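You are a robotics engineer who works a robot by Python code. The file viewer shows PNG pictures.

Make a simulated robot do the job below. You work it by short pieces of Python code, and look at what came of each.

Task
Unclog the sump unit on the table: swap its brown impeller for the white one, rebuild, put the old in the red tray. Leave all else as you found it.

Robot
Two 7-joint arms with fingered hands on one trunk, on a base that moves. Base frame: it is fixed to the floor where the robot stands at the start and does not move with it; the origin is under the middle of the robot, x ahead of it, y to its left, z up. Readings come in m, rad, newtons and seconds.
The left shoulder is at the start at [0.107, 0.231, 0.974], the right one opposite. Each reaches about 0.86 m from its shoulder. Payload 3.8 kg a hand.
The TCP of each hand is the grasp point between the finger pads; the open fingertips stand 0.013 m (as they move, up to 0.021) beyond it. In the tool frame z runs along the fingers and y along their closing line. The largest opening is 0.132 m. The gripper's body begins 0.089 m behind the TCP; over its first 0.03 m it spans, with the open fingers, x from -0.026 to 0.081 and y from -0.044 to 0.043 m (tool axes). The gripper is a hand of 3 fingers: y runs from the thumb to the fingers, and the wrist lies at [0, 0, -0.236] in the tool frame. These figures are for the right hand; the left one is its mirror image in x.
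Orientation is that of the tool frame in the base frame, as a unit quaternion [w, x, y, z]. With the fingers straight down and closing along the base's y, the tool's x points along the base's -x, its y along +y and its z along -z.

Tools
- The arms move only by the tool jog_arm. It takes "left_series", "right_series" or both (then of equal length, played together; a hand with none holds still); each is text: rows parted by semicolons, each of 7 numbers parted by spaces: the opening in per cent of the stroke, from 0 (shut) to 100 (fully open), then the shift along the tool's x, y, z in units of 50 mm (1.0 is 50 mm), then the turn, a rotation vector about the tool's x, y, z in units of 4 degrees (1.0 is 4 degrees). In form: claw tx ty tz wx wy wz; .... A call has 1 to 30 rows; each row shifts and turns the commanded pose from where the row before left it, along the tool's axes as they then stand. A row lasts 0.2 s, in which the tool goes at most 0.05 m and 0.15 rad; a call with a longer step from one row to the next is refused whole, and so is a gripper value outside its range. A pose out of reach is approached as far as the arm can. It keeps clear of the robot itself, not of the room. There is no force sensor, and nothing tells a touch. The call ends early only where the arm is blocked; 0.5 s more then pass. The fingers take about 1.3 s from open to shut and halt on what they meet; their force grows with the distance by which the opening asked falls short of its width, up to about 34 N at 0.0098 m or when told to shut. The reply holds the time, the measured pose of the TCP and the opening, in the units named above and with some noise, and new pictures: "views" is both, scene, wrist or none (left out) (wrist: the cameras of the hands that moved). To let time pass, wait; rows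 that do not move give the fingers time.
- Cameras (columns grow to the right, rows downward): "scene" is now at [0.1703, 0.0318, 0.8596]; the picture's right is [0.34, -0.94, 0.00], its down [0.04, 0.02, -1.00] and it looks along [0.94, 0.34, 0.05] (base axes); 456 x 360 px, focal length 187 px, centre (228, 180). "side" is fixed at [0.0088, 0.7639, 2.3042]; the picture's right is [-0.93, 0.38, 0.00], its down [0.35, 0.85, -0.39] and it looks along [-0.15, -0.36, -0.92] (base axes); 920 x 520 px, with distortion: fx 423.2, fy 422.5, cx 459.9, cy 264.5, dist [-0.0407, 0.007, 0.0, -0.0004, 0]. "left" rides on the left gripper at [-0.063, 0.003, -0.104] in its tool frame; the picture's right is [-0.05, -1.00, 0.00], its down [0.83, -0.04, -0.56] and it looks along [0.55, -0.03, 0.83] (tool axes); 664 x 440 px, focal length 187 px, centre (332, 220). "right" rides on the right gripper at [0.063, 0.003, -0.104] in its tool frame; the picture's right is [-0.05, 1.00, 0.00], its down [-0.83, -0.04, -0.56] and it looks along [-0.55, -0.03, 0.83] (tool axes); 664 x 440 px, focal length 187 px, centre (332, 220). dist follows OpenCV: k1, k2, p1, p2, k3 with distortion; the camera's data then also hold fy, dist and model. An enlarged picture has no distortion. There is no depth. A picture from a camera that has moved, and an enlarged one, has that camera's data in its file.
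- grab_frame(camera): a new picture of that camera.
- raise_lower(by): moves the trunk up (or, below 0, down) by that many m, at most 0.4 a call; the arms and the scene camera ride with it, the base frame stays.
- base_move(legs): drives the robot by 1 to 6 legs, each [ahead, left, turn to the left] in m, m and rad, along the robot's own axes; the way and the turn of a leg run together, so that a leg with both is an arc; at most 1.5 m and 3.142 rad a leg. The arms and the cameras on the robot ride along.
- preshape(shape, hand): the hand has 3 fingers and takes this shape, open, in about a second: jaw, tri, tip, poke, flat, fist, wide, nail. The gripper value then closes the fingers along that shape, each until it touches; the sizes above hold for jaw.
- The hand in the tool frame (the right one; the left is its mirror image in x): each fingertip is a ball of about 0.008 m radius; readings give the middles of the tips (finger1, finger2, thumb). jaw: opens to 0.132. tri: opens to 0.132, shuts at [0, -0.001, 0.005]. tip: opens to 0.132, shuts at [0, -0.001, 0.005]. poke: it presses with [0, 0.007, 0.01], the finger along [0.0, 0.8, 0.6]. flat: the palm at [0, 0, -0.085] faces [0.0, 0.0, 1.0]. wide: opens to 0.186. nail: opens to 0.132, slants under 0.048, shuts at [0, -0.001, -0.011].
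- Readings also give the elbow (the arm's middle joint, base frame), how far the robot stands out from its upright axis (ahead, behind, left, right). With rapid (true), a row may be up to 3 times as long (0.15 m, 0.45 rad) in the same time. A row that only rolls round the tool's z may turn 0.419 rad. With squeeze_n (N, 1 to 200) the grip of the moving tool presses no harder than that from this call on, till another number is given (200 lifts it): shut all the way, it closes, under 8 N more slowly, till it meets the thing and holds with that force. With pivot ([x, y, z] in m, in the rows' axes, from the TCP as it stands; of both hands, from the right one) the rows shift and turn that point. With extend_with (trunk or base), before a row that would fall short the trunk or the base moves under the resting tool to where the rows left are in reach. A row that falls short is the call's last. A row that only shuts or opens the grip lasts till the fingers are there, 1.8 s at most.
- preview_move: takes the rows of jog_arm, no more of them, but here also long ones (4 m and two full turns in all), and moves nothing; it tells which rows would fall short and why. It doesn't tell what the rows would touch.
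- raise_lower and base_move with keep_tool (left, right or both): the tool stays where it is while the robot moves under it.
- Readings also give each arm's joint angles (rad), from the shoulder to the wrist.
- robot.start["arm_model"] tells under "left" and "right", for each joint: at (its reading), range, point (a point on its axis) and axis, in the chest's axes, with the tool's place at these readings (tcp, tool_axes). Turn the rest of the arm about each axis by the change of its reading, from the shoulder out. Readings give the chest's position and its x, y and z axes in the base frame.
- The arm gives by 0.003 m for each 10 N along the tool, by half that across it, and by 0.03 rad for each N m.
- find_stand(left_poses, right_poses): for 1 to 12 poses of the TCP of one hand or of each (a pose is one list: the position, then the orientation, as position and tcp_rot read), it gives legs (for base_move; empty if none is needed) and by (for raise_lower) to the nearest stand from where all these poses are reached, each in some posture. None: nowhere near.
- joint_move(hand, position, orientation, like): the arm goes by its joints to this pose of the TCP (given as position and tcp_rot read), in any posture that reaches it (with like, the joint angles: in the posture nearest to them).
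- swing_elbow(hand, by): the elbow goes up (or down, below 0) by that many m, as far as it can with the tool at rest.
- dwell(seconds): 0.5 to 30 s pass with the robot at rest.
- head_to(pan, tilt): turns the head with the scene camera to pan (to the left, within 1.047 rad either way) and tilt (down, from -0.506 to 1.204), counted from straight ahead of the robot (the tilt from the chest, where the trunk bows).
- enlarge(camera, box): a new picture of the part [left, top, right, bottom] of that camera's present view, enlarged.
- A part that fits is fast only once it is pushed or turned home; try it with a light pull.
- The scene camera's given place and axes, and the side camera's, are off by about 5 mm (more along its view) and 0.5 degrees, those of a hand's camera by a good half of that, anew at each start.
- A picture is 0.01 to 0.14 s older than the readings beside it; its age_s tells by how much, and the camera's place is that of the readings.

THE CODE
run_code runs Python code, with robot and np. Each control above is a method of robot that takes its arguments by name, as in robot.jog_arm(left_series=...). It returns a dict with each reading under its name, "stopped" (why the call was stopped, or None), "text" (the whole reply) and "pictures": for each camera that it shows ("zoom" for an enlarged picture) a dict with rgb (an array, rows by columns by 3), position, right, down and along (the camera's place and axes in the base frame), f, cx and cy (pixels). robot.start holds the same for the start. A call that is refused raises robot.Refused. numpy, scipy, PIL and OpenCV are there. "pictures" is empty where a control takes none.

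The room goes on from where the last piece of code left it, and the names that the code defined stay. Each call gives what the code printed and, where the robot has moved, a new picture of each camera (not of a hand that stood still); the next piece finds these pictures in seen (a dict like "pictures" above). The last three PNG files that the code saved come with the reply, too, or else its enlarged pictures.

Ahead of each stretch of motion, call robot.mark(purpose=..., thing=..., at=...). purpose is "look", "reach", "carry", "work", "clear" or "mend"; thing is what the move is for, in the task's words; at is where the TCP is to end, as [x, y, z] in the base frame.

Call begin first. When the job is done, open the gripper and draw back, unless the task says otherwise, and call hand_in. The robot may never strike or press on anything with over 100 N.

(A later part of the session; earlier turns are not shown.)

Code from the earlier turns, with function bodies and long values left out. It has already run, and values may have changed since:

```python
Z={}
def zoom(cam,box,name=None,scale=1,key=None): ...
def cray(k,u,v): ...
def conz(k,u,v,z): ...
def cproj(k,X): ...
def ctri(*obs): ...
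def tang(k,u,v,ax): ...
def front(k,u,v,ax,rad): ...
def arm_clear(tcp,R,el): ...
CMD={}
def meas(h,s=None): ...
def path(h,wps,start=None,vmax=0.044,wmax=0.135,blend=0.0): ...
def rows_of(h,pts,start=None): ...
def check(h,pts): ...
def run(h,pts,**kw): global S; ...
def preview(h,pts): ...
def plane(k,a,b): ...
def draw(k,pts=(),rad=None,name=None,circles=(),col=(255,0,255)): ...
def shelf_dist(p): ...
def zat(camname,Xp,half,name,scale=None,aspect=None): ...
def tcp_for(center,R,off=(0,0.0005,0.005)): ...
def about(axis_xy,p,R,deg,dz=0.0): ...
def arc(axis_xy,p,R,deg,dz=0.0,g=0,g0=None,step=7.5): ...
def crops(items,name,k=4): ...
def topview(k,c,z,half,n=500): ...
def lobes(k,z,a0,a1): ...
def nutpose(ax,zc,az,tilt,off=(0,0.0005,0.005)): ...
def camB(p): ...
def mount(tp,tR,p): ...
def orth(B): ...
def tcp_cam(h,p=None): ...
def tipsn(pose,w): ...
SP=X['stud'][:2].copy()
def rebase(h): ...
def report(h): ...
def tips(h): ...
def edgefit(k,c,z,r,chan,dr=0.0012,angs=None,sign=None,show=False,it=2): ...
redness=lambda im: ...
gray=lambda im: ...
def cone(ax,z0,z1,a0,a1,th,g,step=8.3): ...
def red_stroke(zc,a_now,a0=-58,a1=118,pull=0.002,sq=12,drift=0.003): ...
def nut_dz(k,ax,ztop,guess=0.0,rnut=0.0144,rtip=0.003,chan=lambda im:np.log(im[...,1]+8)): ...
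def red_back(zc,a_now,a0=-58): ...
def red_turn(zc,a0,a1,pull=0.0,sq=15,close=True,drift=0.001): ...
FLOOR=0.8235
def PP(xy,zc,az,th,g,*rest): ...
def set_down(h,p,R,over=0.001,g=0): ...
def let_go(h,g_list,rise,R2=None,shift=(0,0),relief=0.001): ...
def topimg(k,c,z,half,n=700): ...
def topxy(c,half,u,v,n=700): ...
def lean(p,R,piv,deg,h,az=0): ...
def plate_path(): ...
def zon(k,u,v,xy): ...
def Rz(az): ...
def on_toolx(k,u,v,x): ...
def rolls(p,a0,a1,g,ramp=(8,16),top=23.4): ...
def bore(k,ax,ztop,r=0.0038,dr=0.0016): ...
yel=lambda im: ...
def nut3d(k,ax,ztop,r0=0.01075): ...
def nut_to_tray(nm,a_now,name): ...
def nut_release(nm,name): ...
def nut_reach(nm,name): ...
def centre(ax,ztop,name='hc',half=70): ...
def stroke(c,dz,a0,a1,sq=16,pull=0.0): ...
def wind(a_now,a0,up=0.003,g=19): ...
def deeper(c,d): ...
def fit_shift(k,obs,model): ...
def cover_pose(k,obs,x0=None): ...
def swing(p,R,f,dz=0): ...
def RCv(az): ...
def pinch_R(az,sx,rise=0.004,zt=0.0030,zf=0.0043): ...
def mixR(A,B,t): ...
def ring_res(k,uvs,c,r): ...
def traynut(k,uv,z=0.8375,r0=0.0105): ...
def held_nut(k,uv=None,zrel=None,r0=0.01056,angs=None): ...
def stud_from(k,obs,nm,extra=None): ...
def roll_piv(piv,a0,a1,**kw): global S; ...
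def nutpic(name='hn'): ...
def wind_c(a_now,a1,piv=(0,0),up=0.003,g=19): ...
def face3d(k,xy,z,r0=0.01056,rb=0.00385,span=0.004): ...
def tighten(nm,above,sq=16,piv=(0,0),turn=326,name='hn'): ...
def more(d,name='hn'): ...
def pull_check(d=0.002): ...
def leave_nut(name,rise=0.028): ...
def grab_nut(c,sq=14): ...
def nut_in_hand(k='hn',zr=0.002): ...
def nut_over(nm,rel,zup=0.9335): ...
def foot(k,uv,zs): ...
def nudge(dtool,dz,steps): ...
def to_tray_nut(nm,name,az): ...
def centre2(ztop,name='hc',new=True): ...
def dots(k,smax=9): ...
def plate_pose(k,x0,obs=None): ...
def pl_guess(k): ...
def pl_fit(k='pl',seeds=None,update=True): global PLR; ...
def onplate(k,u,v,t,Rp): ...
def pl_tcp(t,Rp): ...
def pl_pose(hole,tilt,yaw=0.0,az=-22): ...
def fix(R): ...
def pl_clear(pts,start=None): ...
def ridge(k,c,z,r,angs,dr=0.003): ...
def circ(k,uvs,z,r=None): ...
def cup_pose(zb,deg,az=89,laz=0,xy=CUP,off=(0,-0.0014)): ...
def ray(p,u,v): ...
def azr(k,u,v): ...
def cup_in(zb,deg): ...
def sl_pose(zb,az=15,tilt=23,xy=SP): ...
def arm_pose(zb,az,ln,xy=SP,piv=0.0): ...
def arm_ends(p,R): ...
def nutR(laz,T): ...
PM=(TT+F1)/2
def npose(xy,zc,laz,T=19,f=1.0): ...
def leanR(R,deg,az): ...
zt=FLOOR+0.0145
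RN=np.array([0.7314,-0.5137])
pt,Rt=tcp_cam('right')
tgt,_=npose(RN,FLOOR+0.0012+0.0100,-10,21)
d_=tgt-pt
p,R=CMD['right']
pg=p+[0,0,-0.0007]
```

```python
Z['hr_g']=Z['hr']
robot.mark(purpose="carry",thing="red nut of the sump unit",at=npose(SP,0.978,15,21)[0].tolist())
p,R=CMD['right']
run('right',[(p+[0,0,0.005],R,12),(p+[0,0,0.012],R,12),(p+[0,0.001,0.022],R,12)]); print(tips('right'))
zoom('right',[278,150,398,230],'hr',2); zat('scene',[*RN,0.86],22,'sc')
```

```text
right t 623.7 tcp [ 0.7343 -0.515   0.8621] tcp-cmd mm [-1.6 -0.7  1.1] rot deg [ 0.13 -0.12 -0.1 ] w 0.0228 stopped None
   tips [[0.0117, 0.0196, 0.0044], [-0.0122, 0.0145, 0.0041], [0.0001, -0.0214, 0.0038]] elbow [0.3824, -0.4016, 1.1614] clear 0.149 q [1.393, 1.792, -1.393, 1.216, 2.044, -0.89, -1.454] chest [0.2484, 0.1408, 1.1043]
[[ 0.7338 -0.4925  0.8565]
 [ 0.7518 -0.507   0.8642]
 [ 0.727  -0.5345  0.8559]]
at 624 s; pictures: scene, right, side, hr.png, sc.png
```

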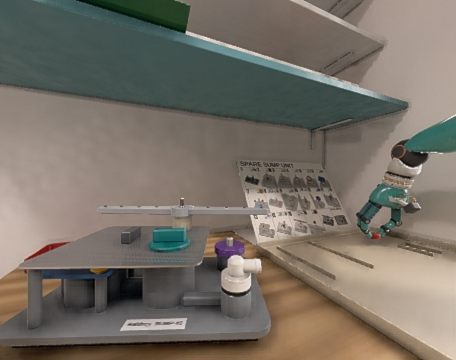

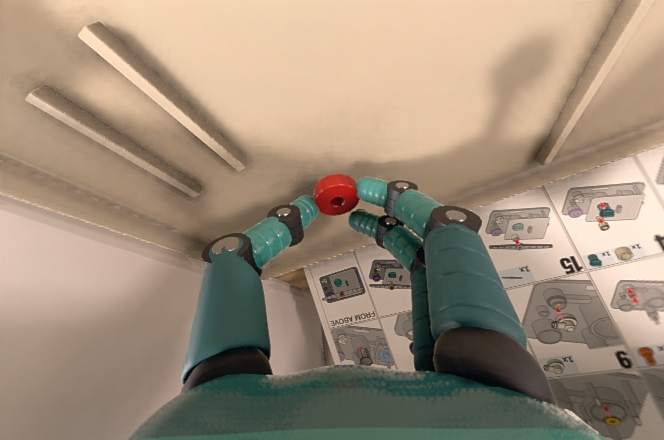

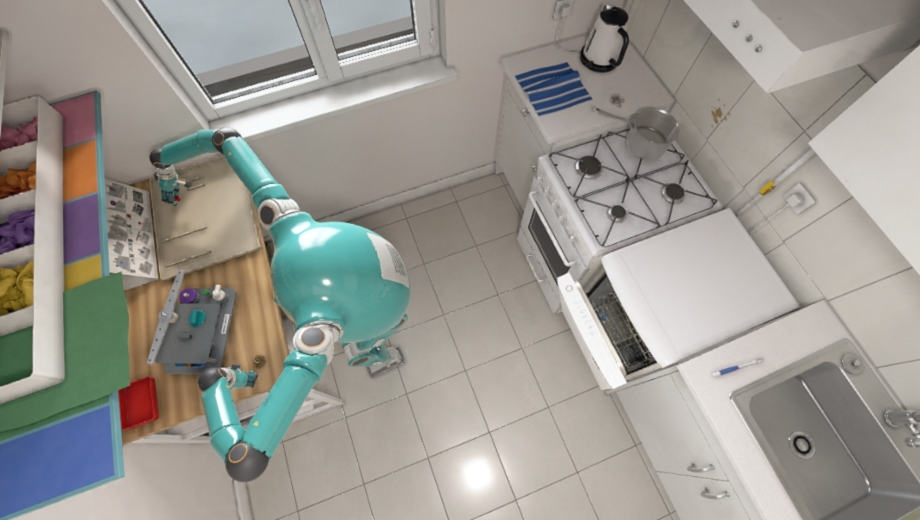

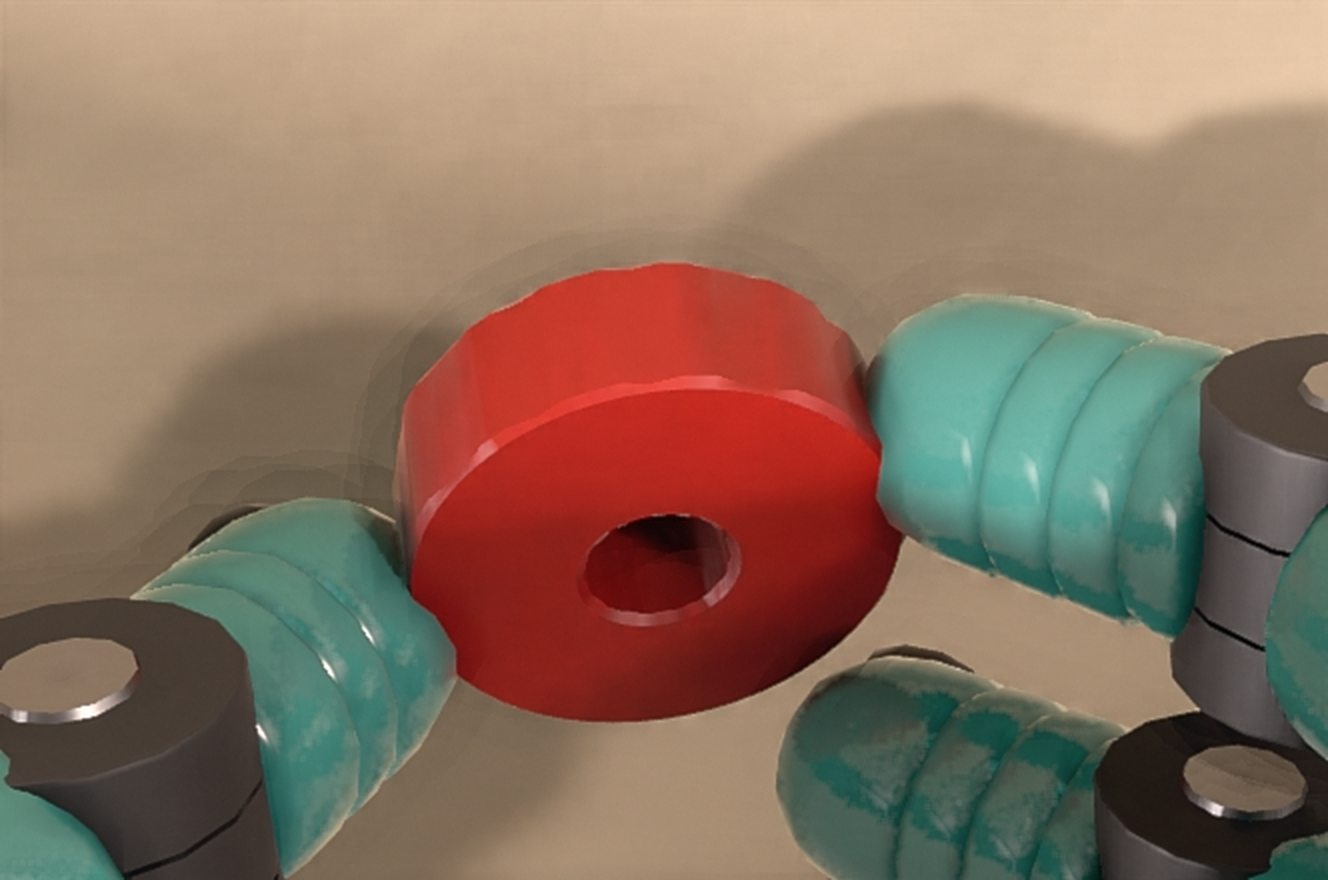

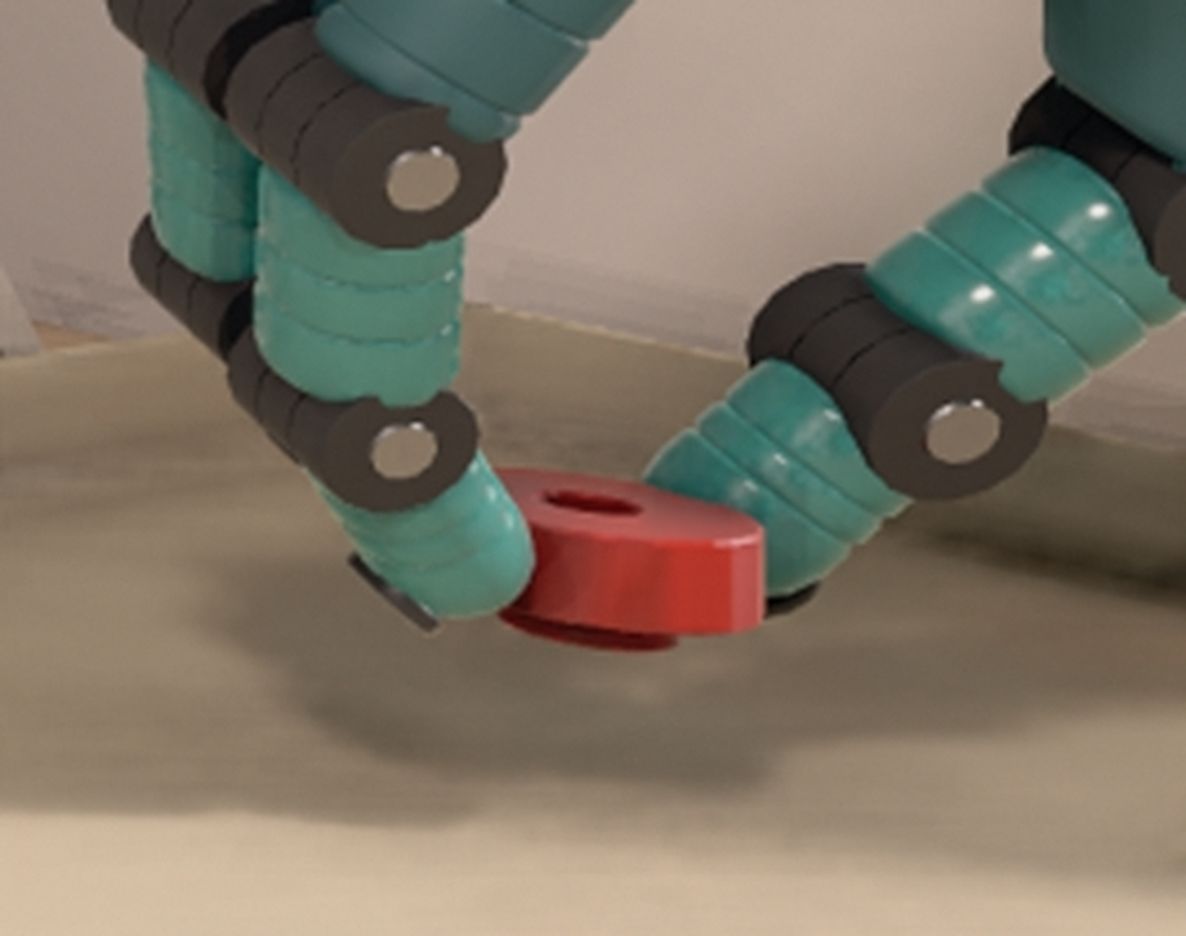

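```python
pt,Rt=tcp_cam('right')
E_=[(414,580),(440,505),(500,446),(590,402),(690,388),(790,398),(860,436),(897,555),(860,628),(790,680),(700,712),(610,722),(530,713),(465,685)]
c_,r_,e_=circ('hr',E_,0.859,0.0145); print(c_,r_,e_); cb_=circ('hr',[(579,577),(600,540),(665,513),(720,524),(743,560),(720,603),(655,628),(602,615)],c_[2]); print(cb_)
NT=Rt.T@(np.r_[cb_[0][:2],c_[2]]-pt); NU=Rt.T@np.array([0,0,1.]); print('nut top in tool',NT,'vs pinch mid',Rt@(NT-PM))
NH=0.014
def nut_pose(zb,laz,T=21,xy=SP): R=nutR(laz,T); return np.r_[xy[:2],zb]-R@(NT-NH*NU),R
p,R=CMD['right']
wps=[(*nut_pose(0.875,-8,21,[0.728,-0.46]),12,0.032),(*nut_pose(0.945,0,21,[0.725,-0.27]),12),(*nut_pose(0.986,8,22,[0.73,-0.13]),12),(*nut_pose(0.986,15,22,SP[:2]+np.array([-0.014,-0.026])),12),(*nut_pose(0.9812,15,21),12,0.015)]
pts=path('right',wps); cl=check('right',pts); print(pts[-1][0])
if cl>0.007:
    run('right',pts); zoom('right',[278,140,398,220],'hr',2); zat('scene',[*SP[:2],0.98],22,'sc')
```

```text
[ 0.7313 -0.5121  0.8586] 0.014433215919319283 0.00022330030096048142
(array([ 0.7315, -0.5121,  0.8586]), np.float64(0.004924680599090846), np.float64(0.00011097344811408436))
nut top in tool [0.0047 0.0011 0.0022] vs pinch mid [0.001  0.001  0.0026]
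rows 18 shelf clearance 0.013 at row 17 ik err 0.0002 q [ 1.95  1.09 -1.16  1.82  1.5  -1.47 -0.38] elbow [ 0.566 -0.263  1.172]
[0.778  0.0301 0.9987]
right t 627.7 tcp [0.7794 0.0281 0.9999] tcp-cmd mm [ 1.4 -2.   1.3] rot deg [ 0.43 -0.23 -0.32] w 0.0229 stopped None
   tips [[0.012, 0.0201, 0.0063], [-0.0122, 0.0145, 0.0041], [0.0, -0.0193, 0.0032]] elbow [0.569, -0.2656, 1.1703] clear 0.013 q [1.929, 1.093, -1.133, 1.836, 1.491, -1.471, -0.368] chest [0.2501, 0.1402, 1.106]
at 628 s; pictures: scene, right, side, hr.png, sc.png
```

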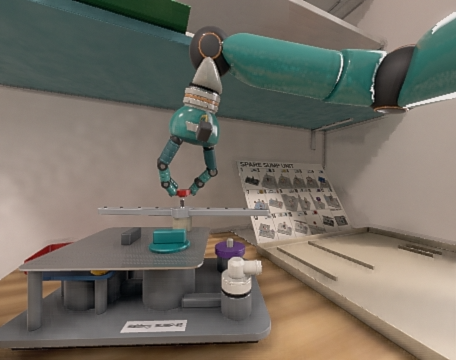

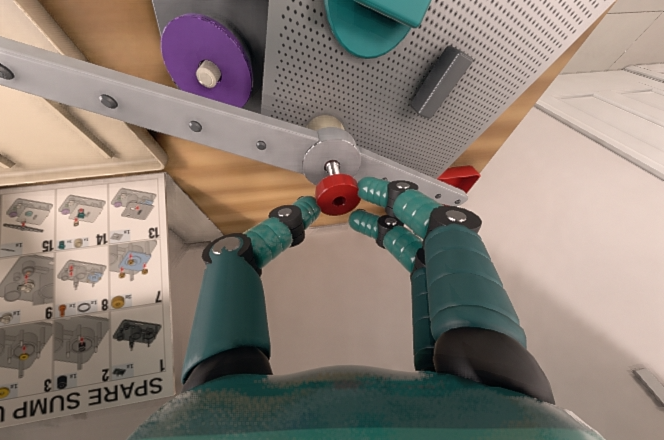

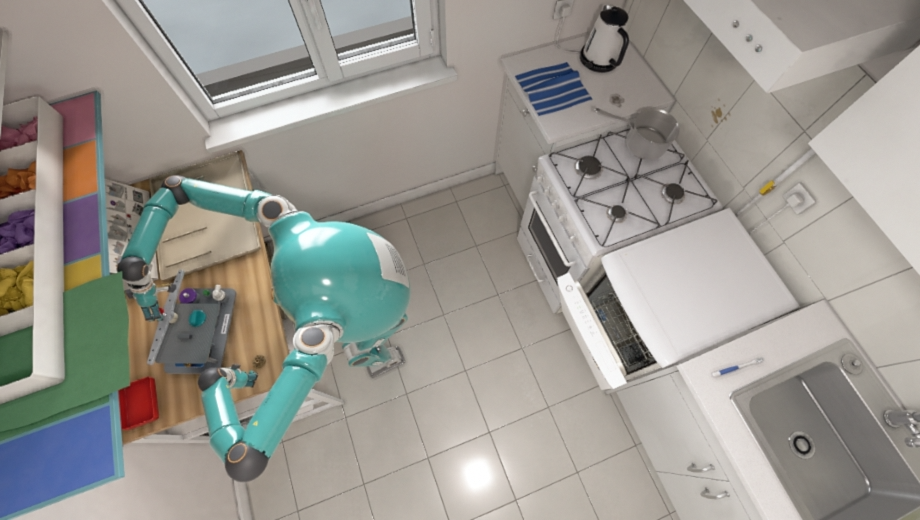

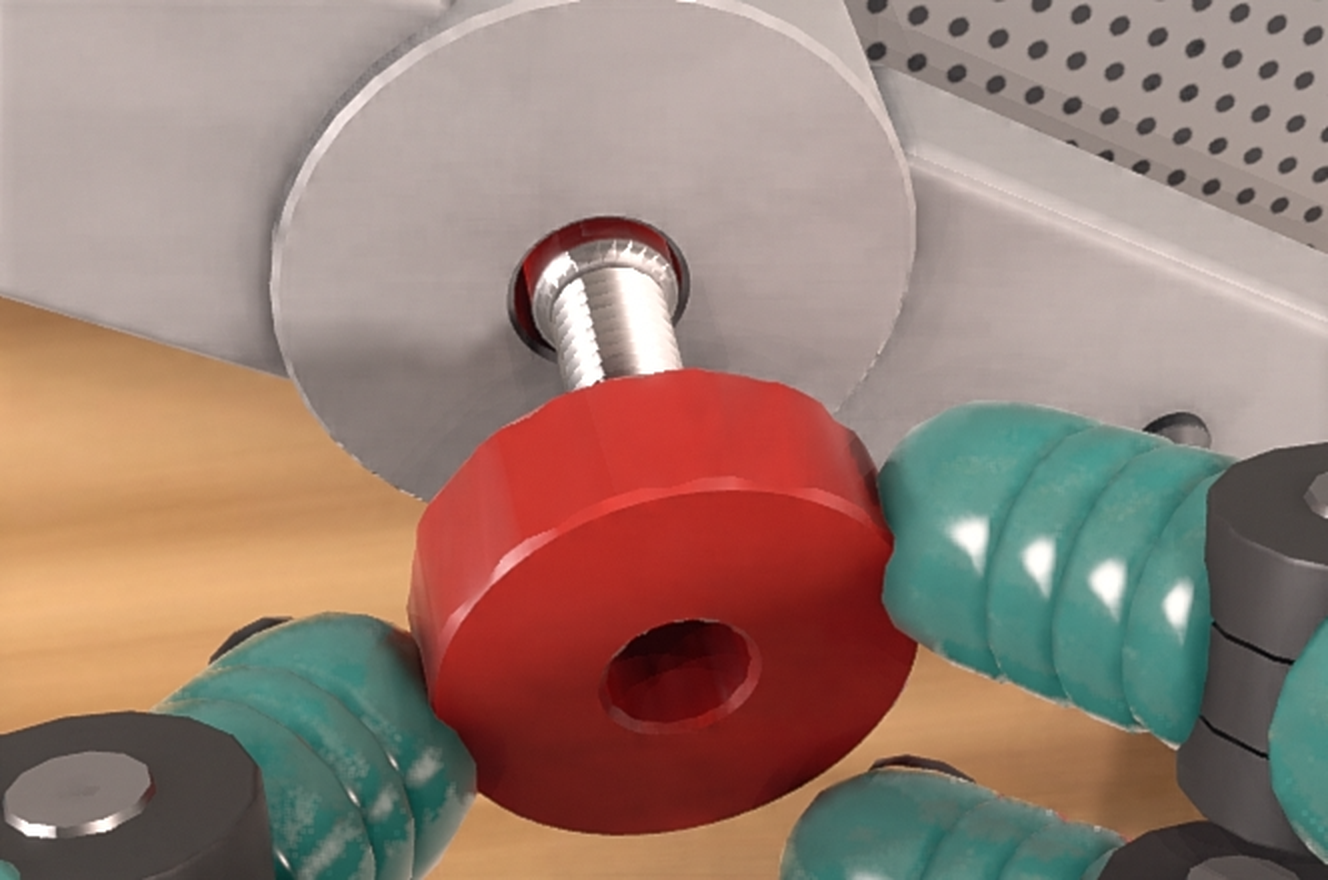

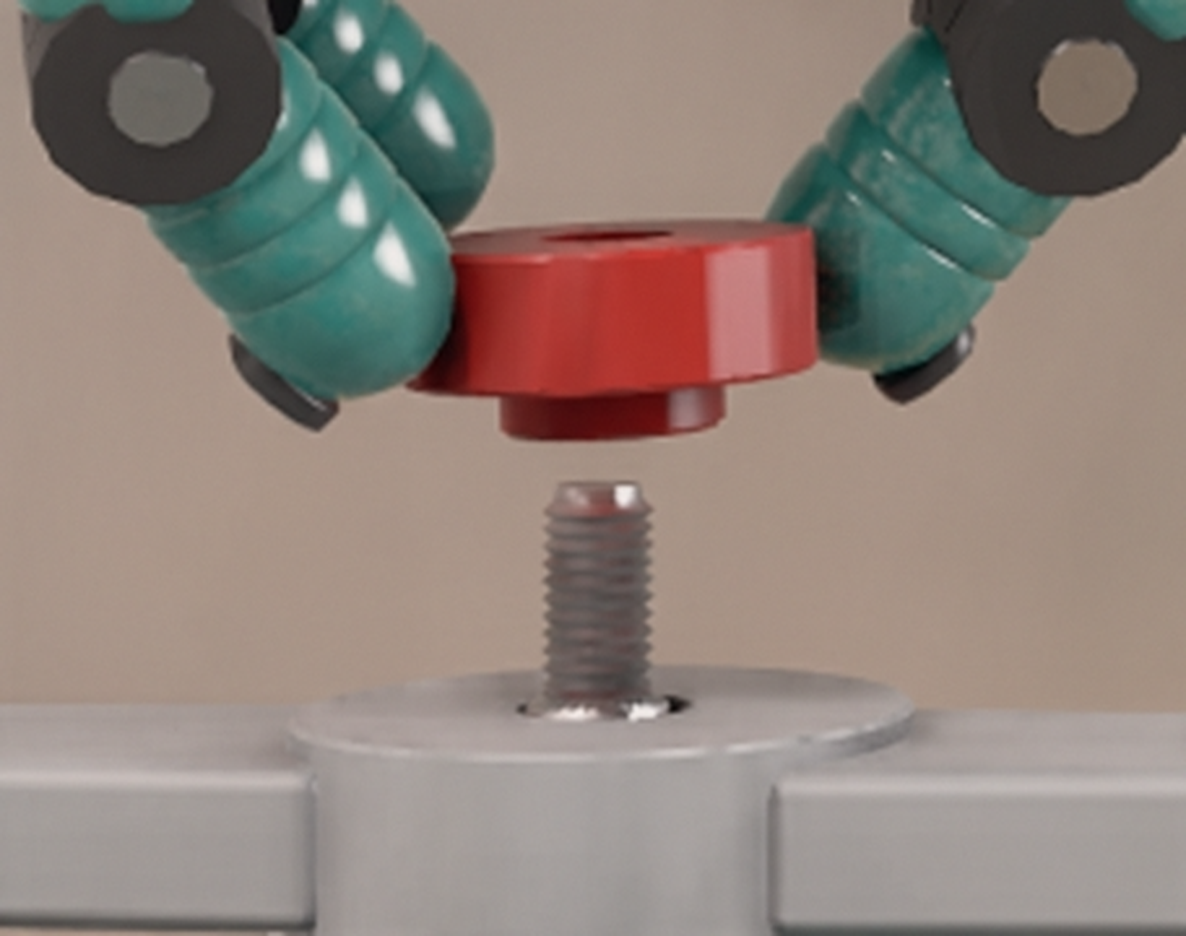

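```python
z_top=zon('sc',607,236,SP[:2])[2]; z_hub=zon('sc',602,712,SP[:2])[2]; z_bot=zon('sc',612,428,SP[:2])[2]; z_tip=zon('sc',598,484,SP[:2])[2]; print(z_top,z_bot,z_tip,z_hub)
for dz in (-0.001,0,0.001):
    H_=circ('hr',[(271,285),(300,175),(380,72),(480,15),(790,22),(870,95),(914,215),(880,355),(330,440),(400,488)],z_hub+dz)
    Sh=circ('hr',[(532,305),(540,272),(570,248),(610,239),(650,247),(676,272),(680,300)],z_hub+dz-0.0003)
    N_=circ('hr',[(600,688),(620,648),(686,618),(740,630),(761,663),(738,710),(672,735),(622,722)],z_top+dz)
    No=circ('hr',[(434,700),(460,612),(520,552),(610,506),(710,490),(810,500),(880,535),(912,662),(875,735),(805,790),(715,824),(625,834),(545,825),(485,798)],z_top+dz)
    print(dz,'hub',H_[:2],'shoulder',Sh[:2],'nut bore',N_[:2],'nut',No[:2],'off mm',(N_[0]-Sh[0])[:2]*1e3)
```

```text
0.9961511665321818 0.9822608409047432 0.9782323196887852 0.961739706021694
-0.001 hub (array([0.7754, 0.0311, 0.9607]), np.float64(0.022215693559182723)) shoulder (array([0.7767, 0.0316, 0.9604]), np.float64(0.005254397904757158)) nut bore (array([0.7771, 0.031 , 0.9952]), np.float64(0.004999128091558389)) nut (array([0.7771, 0.0308, 0.9952]), np.float64(0.01496703344465092)) off mm [ 0.3837 -0.6187]
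0 hub (array([0.7746, 0.031 , 0.9617]), np.float64(0.022022283660096446)) shoulder (array([0.7759, 0.0315, 0.9614]), np.float64(0.00520877226477617)) nut bore (array([0.776 , 0.0308, 0.9962]), np.float64(0.00493698992349235)) nut (array([0.7759, 0.0306, 0.9962]), np.float64(0.014780996195215328)) off mm [ 0.0332 -0.6674]
0.001 hub (array([0.7738, 0.0308, 0.9627]), np.float64(0.021828873761013314)) shoulder (array([0.7751, 0.0314, 0.9624]), np.float64(0.005163146624791633)) nut bore (array([0.7748, 0.0307, 0.9972]), np.float64(0.00487485175542598)) nut (array([0.7748, 0.0304, 0.9972]), np.float64(0.014594958945779307)) off mm [-0.3174 -0.716 ]
at 628 s; pictures: none, as the robot has not moved
```

```python
p,R=CMD['right']; d_=np.array([0.0,0.0007,0])
run('right',[(p+d_+[0,0,-dz],R,12) for dz in (0.002,0.0045,0.007,0.010,0.013)])
zoom('right',[278,140,398,220],'hr',2); zat('scene',[*SP[:2],0.975],22,'sc')
```

```text
right t 629.1 tcp [0.7775 0.0289 0.9869] tcp-cmd mm [-0.5 -1.9  1.2] rot deg [-0.02 -0.17 -0.38] w 0.0191 stopped None
   tips [[0.011, 0.0184, 0.0064], [-0.0122, 0.0145, 0.0041], [0.0005, -0.0176, 0.0027]] elbow [0.5695, -0.2654, 1.1646] clear 0.023 q [1.955, 1.101, -1.178, 1.85, 1.491, -1.445, -0.354] chest [0.2518, 0.139, 1.1011]
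at 629 s; pictures: scene, right, side, hr.png, sc.png
```

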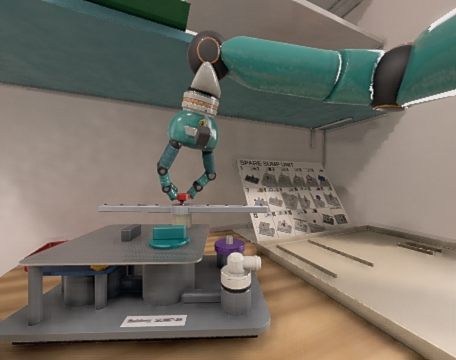

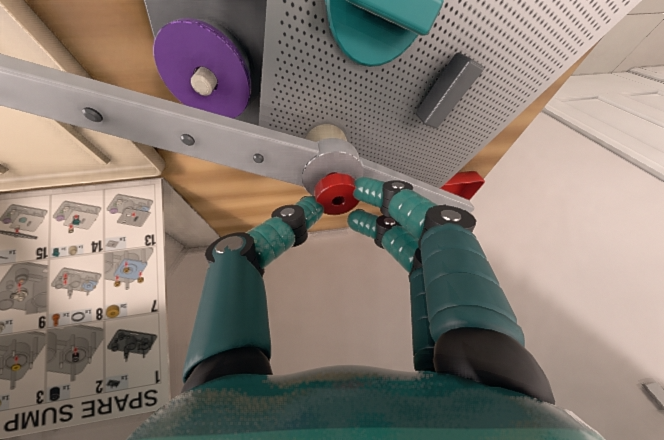

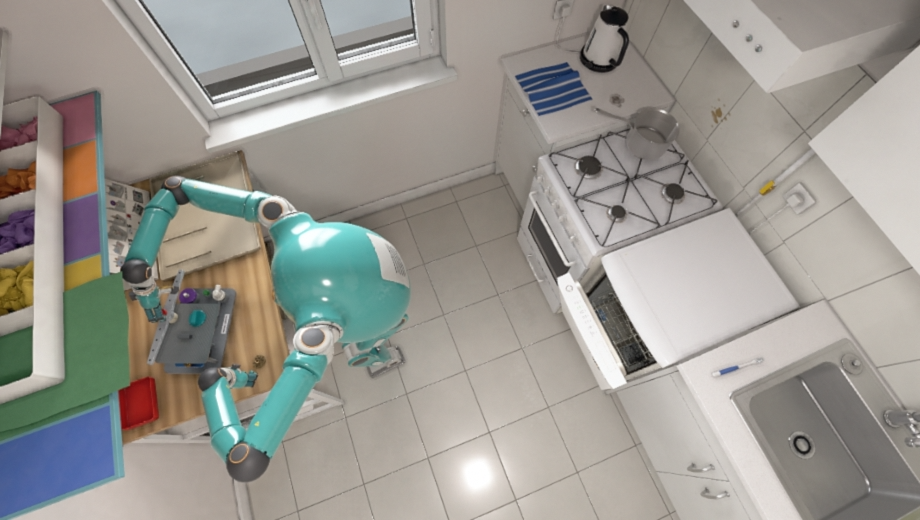

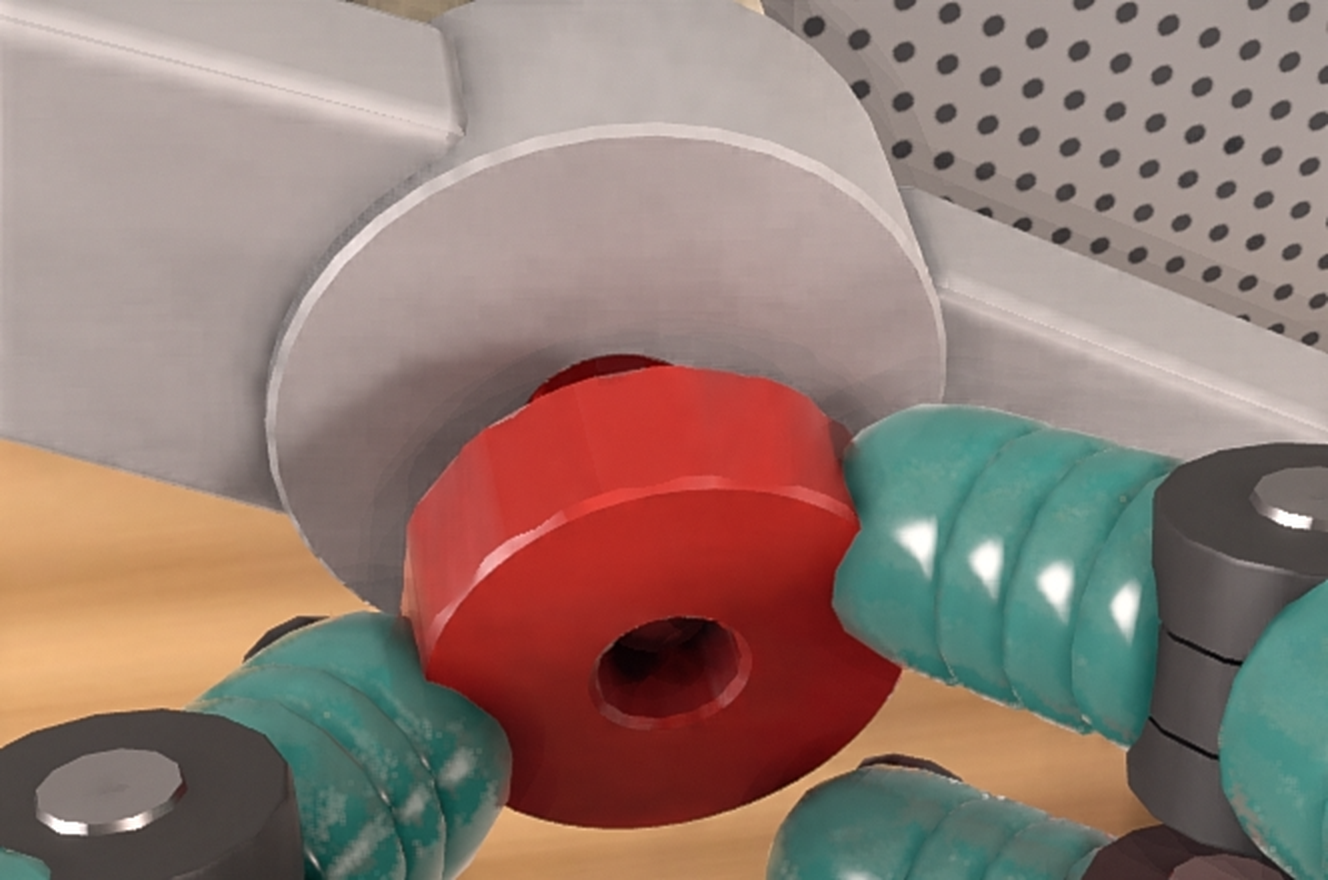

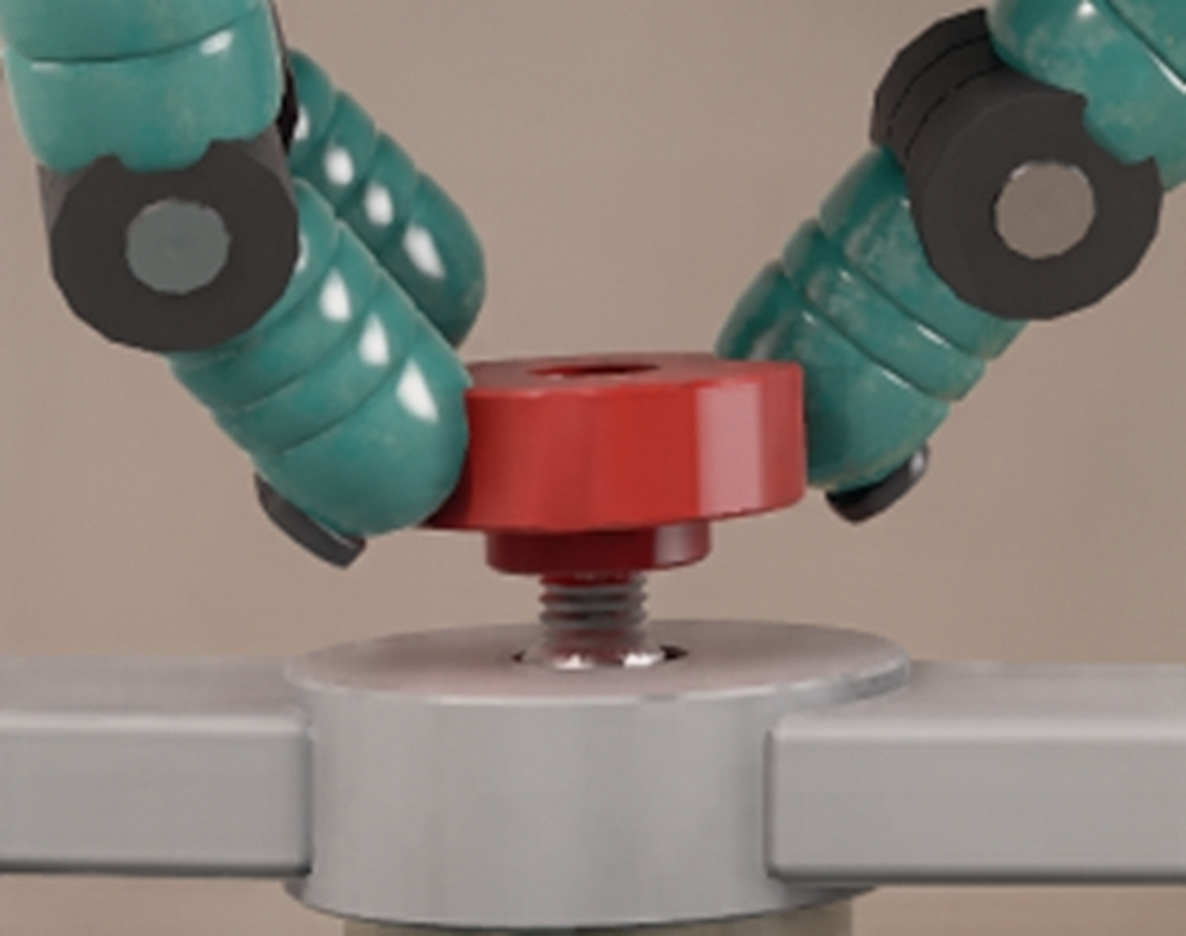

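```python
sh=np.array([0.297,-0.092,1.12])
for T in (19,21):
  for laz in (-75,-60,-45,0,60,90,105,120,135):
    p_,R_=npose(SP,0.9765,laz,T,0); w_=p_-0.236*R_[:,2]; print(T,laz,'wrist',np.round(w_,3),'dist %.3f'%np.linalg.norm(w_-sh),end=' '); check('right',[(*npose(SP,0.9765,a,T,0),0) for a in np.linspace(15,laz,6)][::1])
print(robot.start['arm_model']['right'])
```

```text
19 -75 wrist [0.747 0.105 1.205] dist 0.498 rows 6 shelf clearance 0.008 at row 5 ik err 0.0002 q [ 2.1   0.76 -1.31  1.47  1.54 -1.88  1.14] elbow [ 0.609 -0.159  1.179]
19 -60 wrist [0.729 0.096 1.205] dist 0.478 rows 6 shelf clearance 0.009 at row 5 ik err 0.0002 q [ 2.09  0.81 -1.3   1.58  1.5  -1.83  0.93] elbow [ 0.605 -0.175  1.18 ]
19 -45 wrist [0.714 0.082 1.205] dist 0.459 rows 6 shelf clearance 0.014 at row 5 ik err 0.0000 q [ 2.07  0.87 -1.29  1.67  1.47 -1.76  0.71] elbow [ 0.6   -0.194  1.18 ]
19 0 wrist [0.696 0.024 1.205] dist 0.424 rows 6 shelf clearance 0.021 at row 0 ik err 0.0002 q [ 1.99  1.04 -1.21  1.83  1.47 -1.53 -0.06] elbow [ 0.578 -0.249  1.172]
19 60 wrist [ 0.742 -0.04   1.205] dist 0.456 rows 6 shelf clearance 0.008 at row 5 ik err 0.0000 q [ 1.87  1.11 -1.1   1.69  1.74 -1.42 -1.33] elbow [ 0.565 -0.275  1.15 ]
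19 90 wrist [ 0.782 -0.047  1.205] dist 0.494 rows 6 shelf clearance 0.008 at row 3 ik err 0.0000 q [ 1.86  1.03 -1.06  1.49  1.86 -1.54 -1.96] elbow [ 0.578 -0.256  1.14 ]
19 105 wrist [ 0.802 -0.042  1.205] dist 0.515 rows 6 shelf clearance 0.008 at row 3 ik err 0.0000 q [ 1.87  0.97 -1.06  1.38  1.9  -1.63 -2.26] elbow [ 0.588 -0.239  1.138]
19 120 wrist [ 0.82  -0.032  1.205] dist 0.533 rows 6 shelf clearance 0.008 at row 2 ik err 0.0000 q [ 1.9   0.9  -1.06  1.27  1.9  -1.73 -2.54] elbow [ 0.597 -0.219  1.138]
19 135 wrist [ 0.835 -0.018  1.205] dist 0.550 rows 6 shelf clearance 0.008 at row 2 ik err 0.0001 q [ 1.92  0.84 -1.08  1.17  1.89 -1.83 -2.82] elbow [ 0.605 -0.197  1.139]
21 -75 wrist [0.745 0.113 1.203] dist 0.499 rows 6 shelf clearance 0.010 at row 5 ik err 0.0002 q [ 2.1   0.74 -1.31  1.47  1.51 -1.91  1.15] elbow [ 0.611 -0.153  1.177]
21 -60 wrist [0.725 0.102 1.203] dist 0.477 rows 6 shelf clearance 0.013 at row 5 ik err 0.0001 q [ 2.09  0.8  -1.3   1.58  1.47 -1.85  0.94] elbow [ 0.606 -0.171  1.179]
21 -45 wrist [0.708 0.087 1.203] dist 0.456 rows 6 shelf clearance 0.020 at row 5 ik err 0.0001 q [ 2.07  0.86 -1.29  1.69  1.44 -1.78  0.73] elbow [ 0.601 -0.191  1.179]
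21 0 wrist [0.688 0.024 1.203] dist 0.416 rows 6 shelf clearance 0.028 at row 0 ik err 0.0001 q [ 1.99  1.05 -1.21  1.87  1.44 -1.52 -0.04] elbow [ 0.576 -0.251  1.171]
21 60 wrist [ 0.738 -0.047  1.203] dist 0.451 rows 6 shelf clearance 0.010 at row 5 ik err 0.0001 q [ 1.86  1.13 -1.09  1.71  1.75 -1.38 -1.34] elbow [ 0.561 -0.282  1.148]
21 90 wrist [ 0.782 -0.055  1.203] dist 0.493 rows 6 shelf clearance 0.010 at row 3 ik err 0.0001 q [ 1.85  1.05 -1.06  1.5   1.89 -1.52 -1.98] elbow [ 0.576 -0.261  1.138]
21 105 wrist [ 0.804 -0.05   1.203] dist 0.515 rows 6 shelf clearance 0.010 at row 3 ik err 0.0001 q [ 1.86  0.98 -1.05  1.38  1.92 -1.62 -2.27] elbow [ 0.586 -0.243  1.136]
21 120 wrist [ 0.824 -0.039  1.203] dist 0.536 rows 6 shelf clearance 0.010 at row 3 ik err 0.0001 q [ 1.89  0.91 -1.06  1.26  1.93 -1.73 -2.56] elbow [ 0.596 -0.221  1.135]
21 135 wrist [ 0.841 -0.024  1.203] dist 0.554 rows 6 shelf clearance 0.010 at row 2 ik err 0.0001 q [ 1.92  0.83 -1.07  1.14  1.92 -1.83 -2.84] elbow [ 0.605 -0.196  1.137]
{'at': [2.89794, 1.03341, -1.22906, 1.64218, 2.37836, -2.0101, -0.07959], 'range': [[-1.15192, 2.96706], [-0.40143, 2.56563], [-2.56563, 2.56563], [0.03491, 2.51327], [-2.86234, 2.86234], [-2.00713, 2.00713], [-3.00197, 3.00197]], 'point': [[0.02, -0.1739, 0.0], [0.0249, -0.231, 0.0384], [0.0423, -0.2723, 0.1241], [0.0776, -0.3427, 0.3377], [0.0649, -0.2676, 0.402], [0.0274, -0.0851, 0.4811], [0.059, -0.0851, 0.4361]], 'axis': [[0.0, -0.9553, 0.2955], [0.9705, -0.0713, -0.2305], [0.1792, -0.4265, 0.8866], [-0.9685, -0.2349, 0.0828], [-0.1853, 0.9016, 0.3908], [0.8149, -0.0813, 0.5739], [0.5759, 0.0011, -0.8175]], 'slides': [False, False, False, False, False, False, False], 'tcp': [0.1635, -0.0849, 0.2879], 'tool_axes': [[-0.8175, 0.0018, -0.5759], [0.0008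, 1.0, 0.0019], [0.5759, 0.0011, -0.8175]]}
at 629 s; pictures: none, as the robot has not moved
```

```python
robot.mark(purpose="work",thing="red nut of the sump unit",at=npose(SP,0.9735,-60,21)[0].tolist())
p,R=CMD['right']; AX=(p+R@NT)[:2]; print(AX)
p1=p+[0,0,-0.0026]
pts=[(p+[0,0,-0.0015],R,12),(p1,R,12)]+arc(AX,p1,R,-75,dz=-0.0003,g=12,step=8.3)
check('right',pts); run('right',pts); print(tips('right'))
zoom('right',[278,140,398,220],'hr',2); zat('scene',[*SP[:2],0.975],22,'sc')
```

```text
[0.7743 0.0323]
rows 12 shelf clearance 0.012 at row 11 ik err 0.0000 q [ 2.08  0.81 -1.3   1.59  1.47 -1.85  0.94] elbow [ 0.605 -0.175  1.179]
right t 632.0 tcp [0.7743 0.0258 0.9862] tcp-cmd mm [ 0.5 -2.6  3.4] rot deg [ 0.05 -0.16 -0.47] w 0.0174 stopped None
   tips [[0.011, 0.0184, 0.0064], [-0.0119, 0.0132, 0.0042], [-0.0005, -0.0185, 0.004]] elbow [0.6003, -0.1746, 1.1981] clear 0.009 q [2.131, 0.826, -1.389, 1.592, 1.52, -1.784, 0.944] chest [0.2494, 0.1395, 1.1039]
[[0.7908 0.039  0.9788]
 [0.7904 0.0172 0.988 ]
 [0.7576 0.0191 0.9804]]
at 632 s; pictures: scene, right, side, hr.png, sc.png
```

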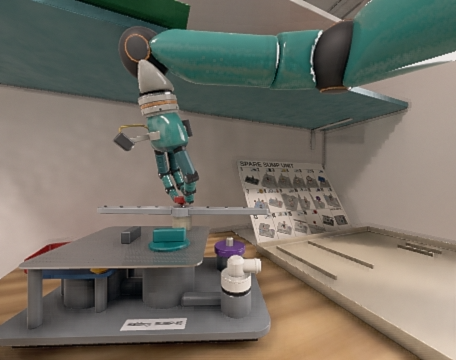

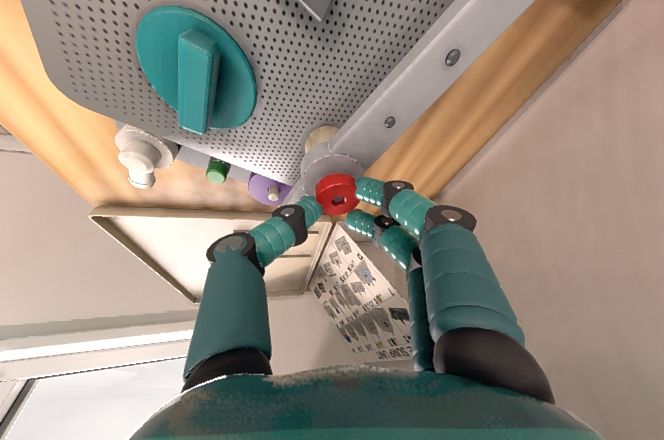

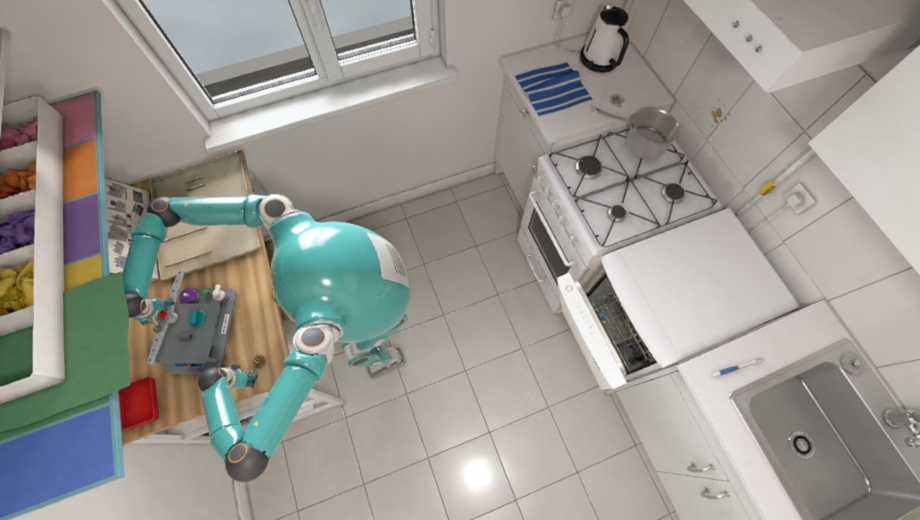

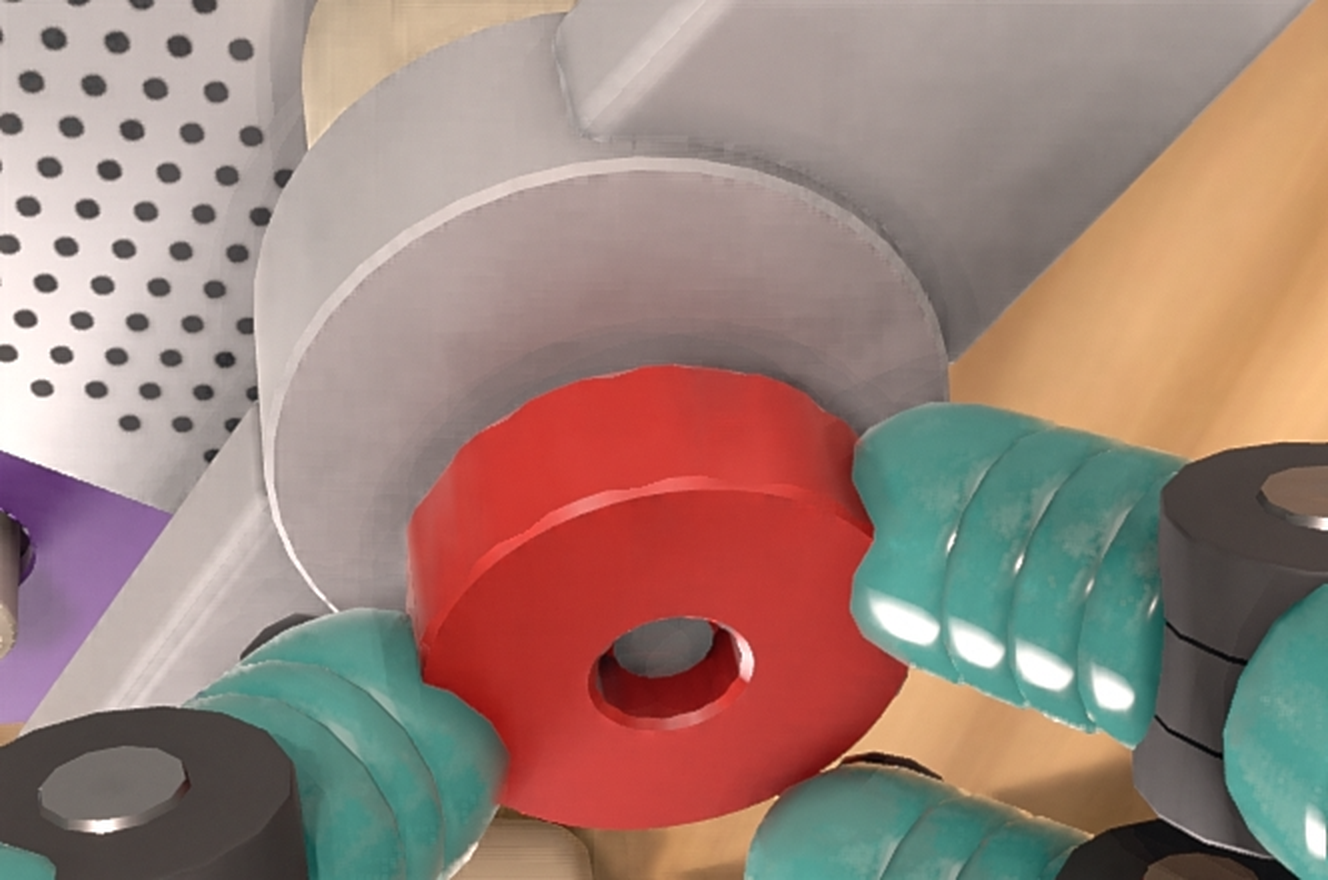

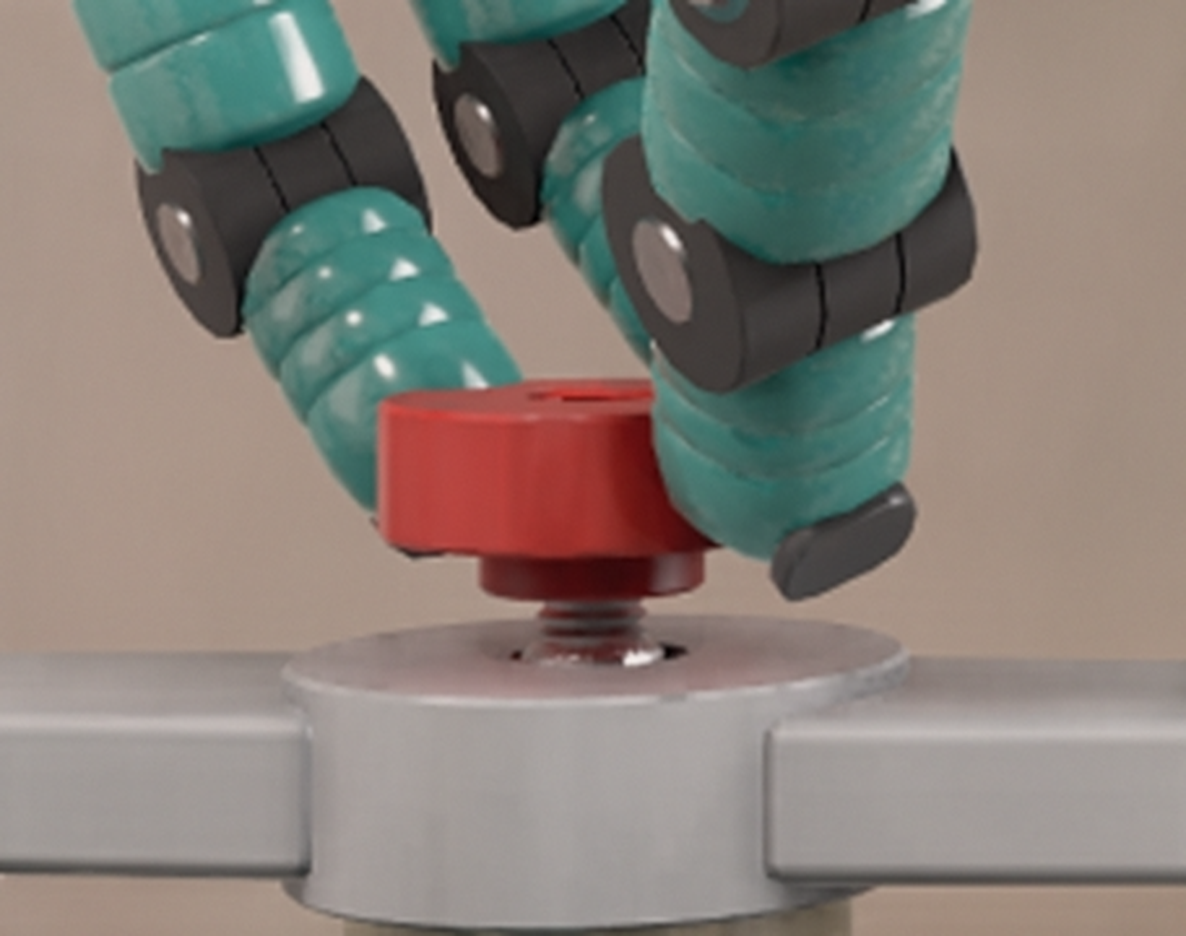

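```python
AX=np.array([0.7744,0.0320]); LAZ=[-60]
def rcone(z0,z1,a0,a1,g,step=8.3):
    n=int(np.ceil(abs(a1-a0)/step)); return [(*npose(AX,z0+(z1-z0)*i/n,a0+(a1-a0)*i/n,21),g) for i in range(1,n+1)]
def zc_now(): p,R=CMD['right']; return (p+R@PM)[2]
def red_return(zc,a1=122):
    p,R=CMD['right']; z0=zc_now()
    run('right',[(p,R,32)]+rcone(z0+0.0005,zc,LAZ[0],a1,32)); LAZ[0]=a1
def red_cw(a1=-60,sq=12,g=10,close=True,dz=None):
    p,R=CMD['right']; z0=zc_now(); dz=-0.00125*(LAZ[0]-a1)/360 if dz is None else dz
    run('right',([(p,R,g)] if close else [])+rcone(z0,z0+dz,LAZ[0],a1,g),squeeze_n=sq); LAZ[0]=a1; print(tips('right'))
def redpics(): zoom('right',[278,140,398,220],'hr',2); zat('scene',[*SP[:2],0.975],22,'sc')
print(zc_now())
check('right',rcone(0.9755,0.9755,-60,122,32))
red_return(0.9752); print(tips('right')); redpics()
```

```text
0.9766767723281081
rows 22 shelf clearance 0.011 at row 14 ik err 0.0000 q [ 1.91  0.9  -1.12  1.24  1.96 -1.7  -2.61] elbow [ 0.595 -0.216  1.145]
right t 637.8 tcp [0.7737 0.0334 0.9835] tcp-cmd mm [ 0.4 -2.7  2.2] rot deg [ 0.2   0.21 -0.25] w 0.042 stopped None
   tips [[0.0118, 0.0295, 0.0051], [-0.0117, 0.0293, 0.0056], [-0.0006, -0.03, 0.0043]] elbow [0.5972, -0.2191, 1.1427] clear 0.010 q [1.904, 0.908, -1.11, 1.248, 1.963, -1.709, -2.601] chest [0.2499, 0.1397, 1.1037]
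[[0.7477 0.015  0.9784]
 [0.7419 0.0365 0.9859]
 [0.8009 0.0445 0.976 ]]
at 638 s; pictures: scene, right, side, hr.png, sc.png
```

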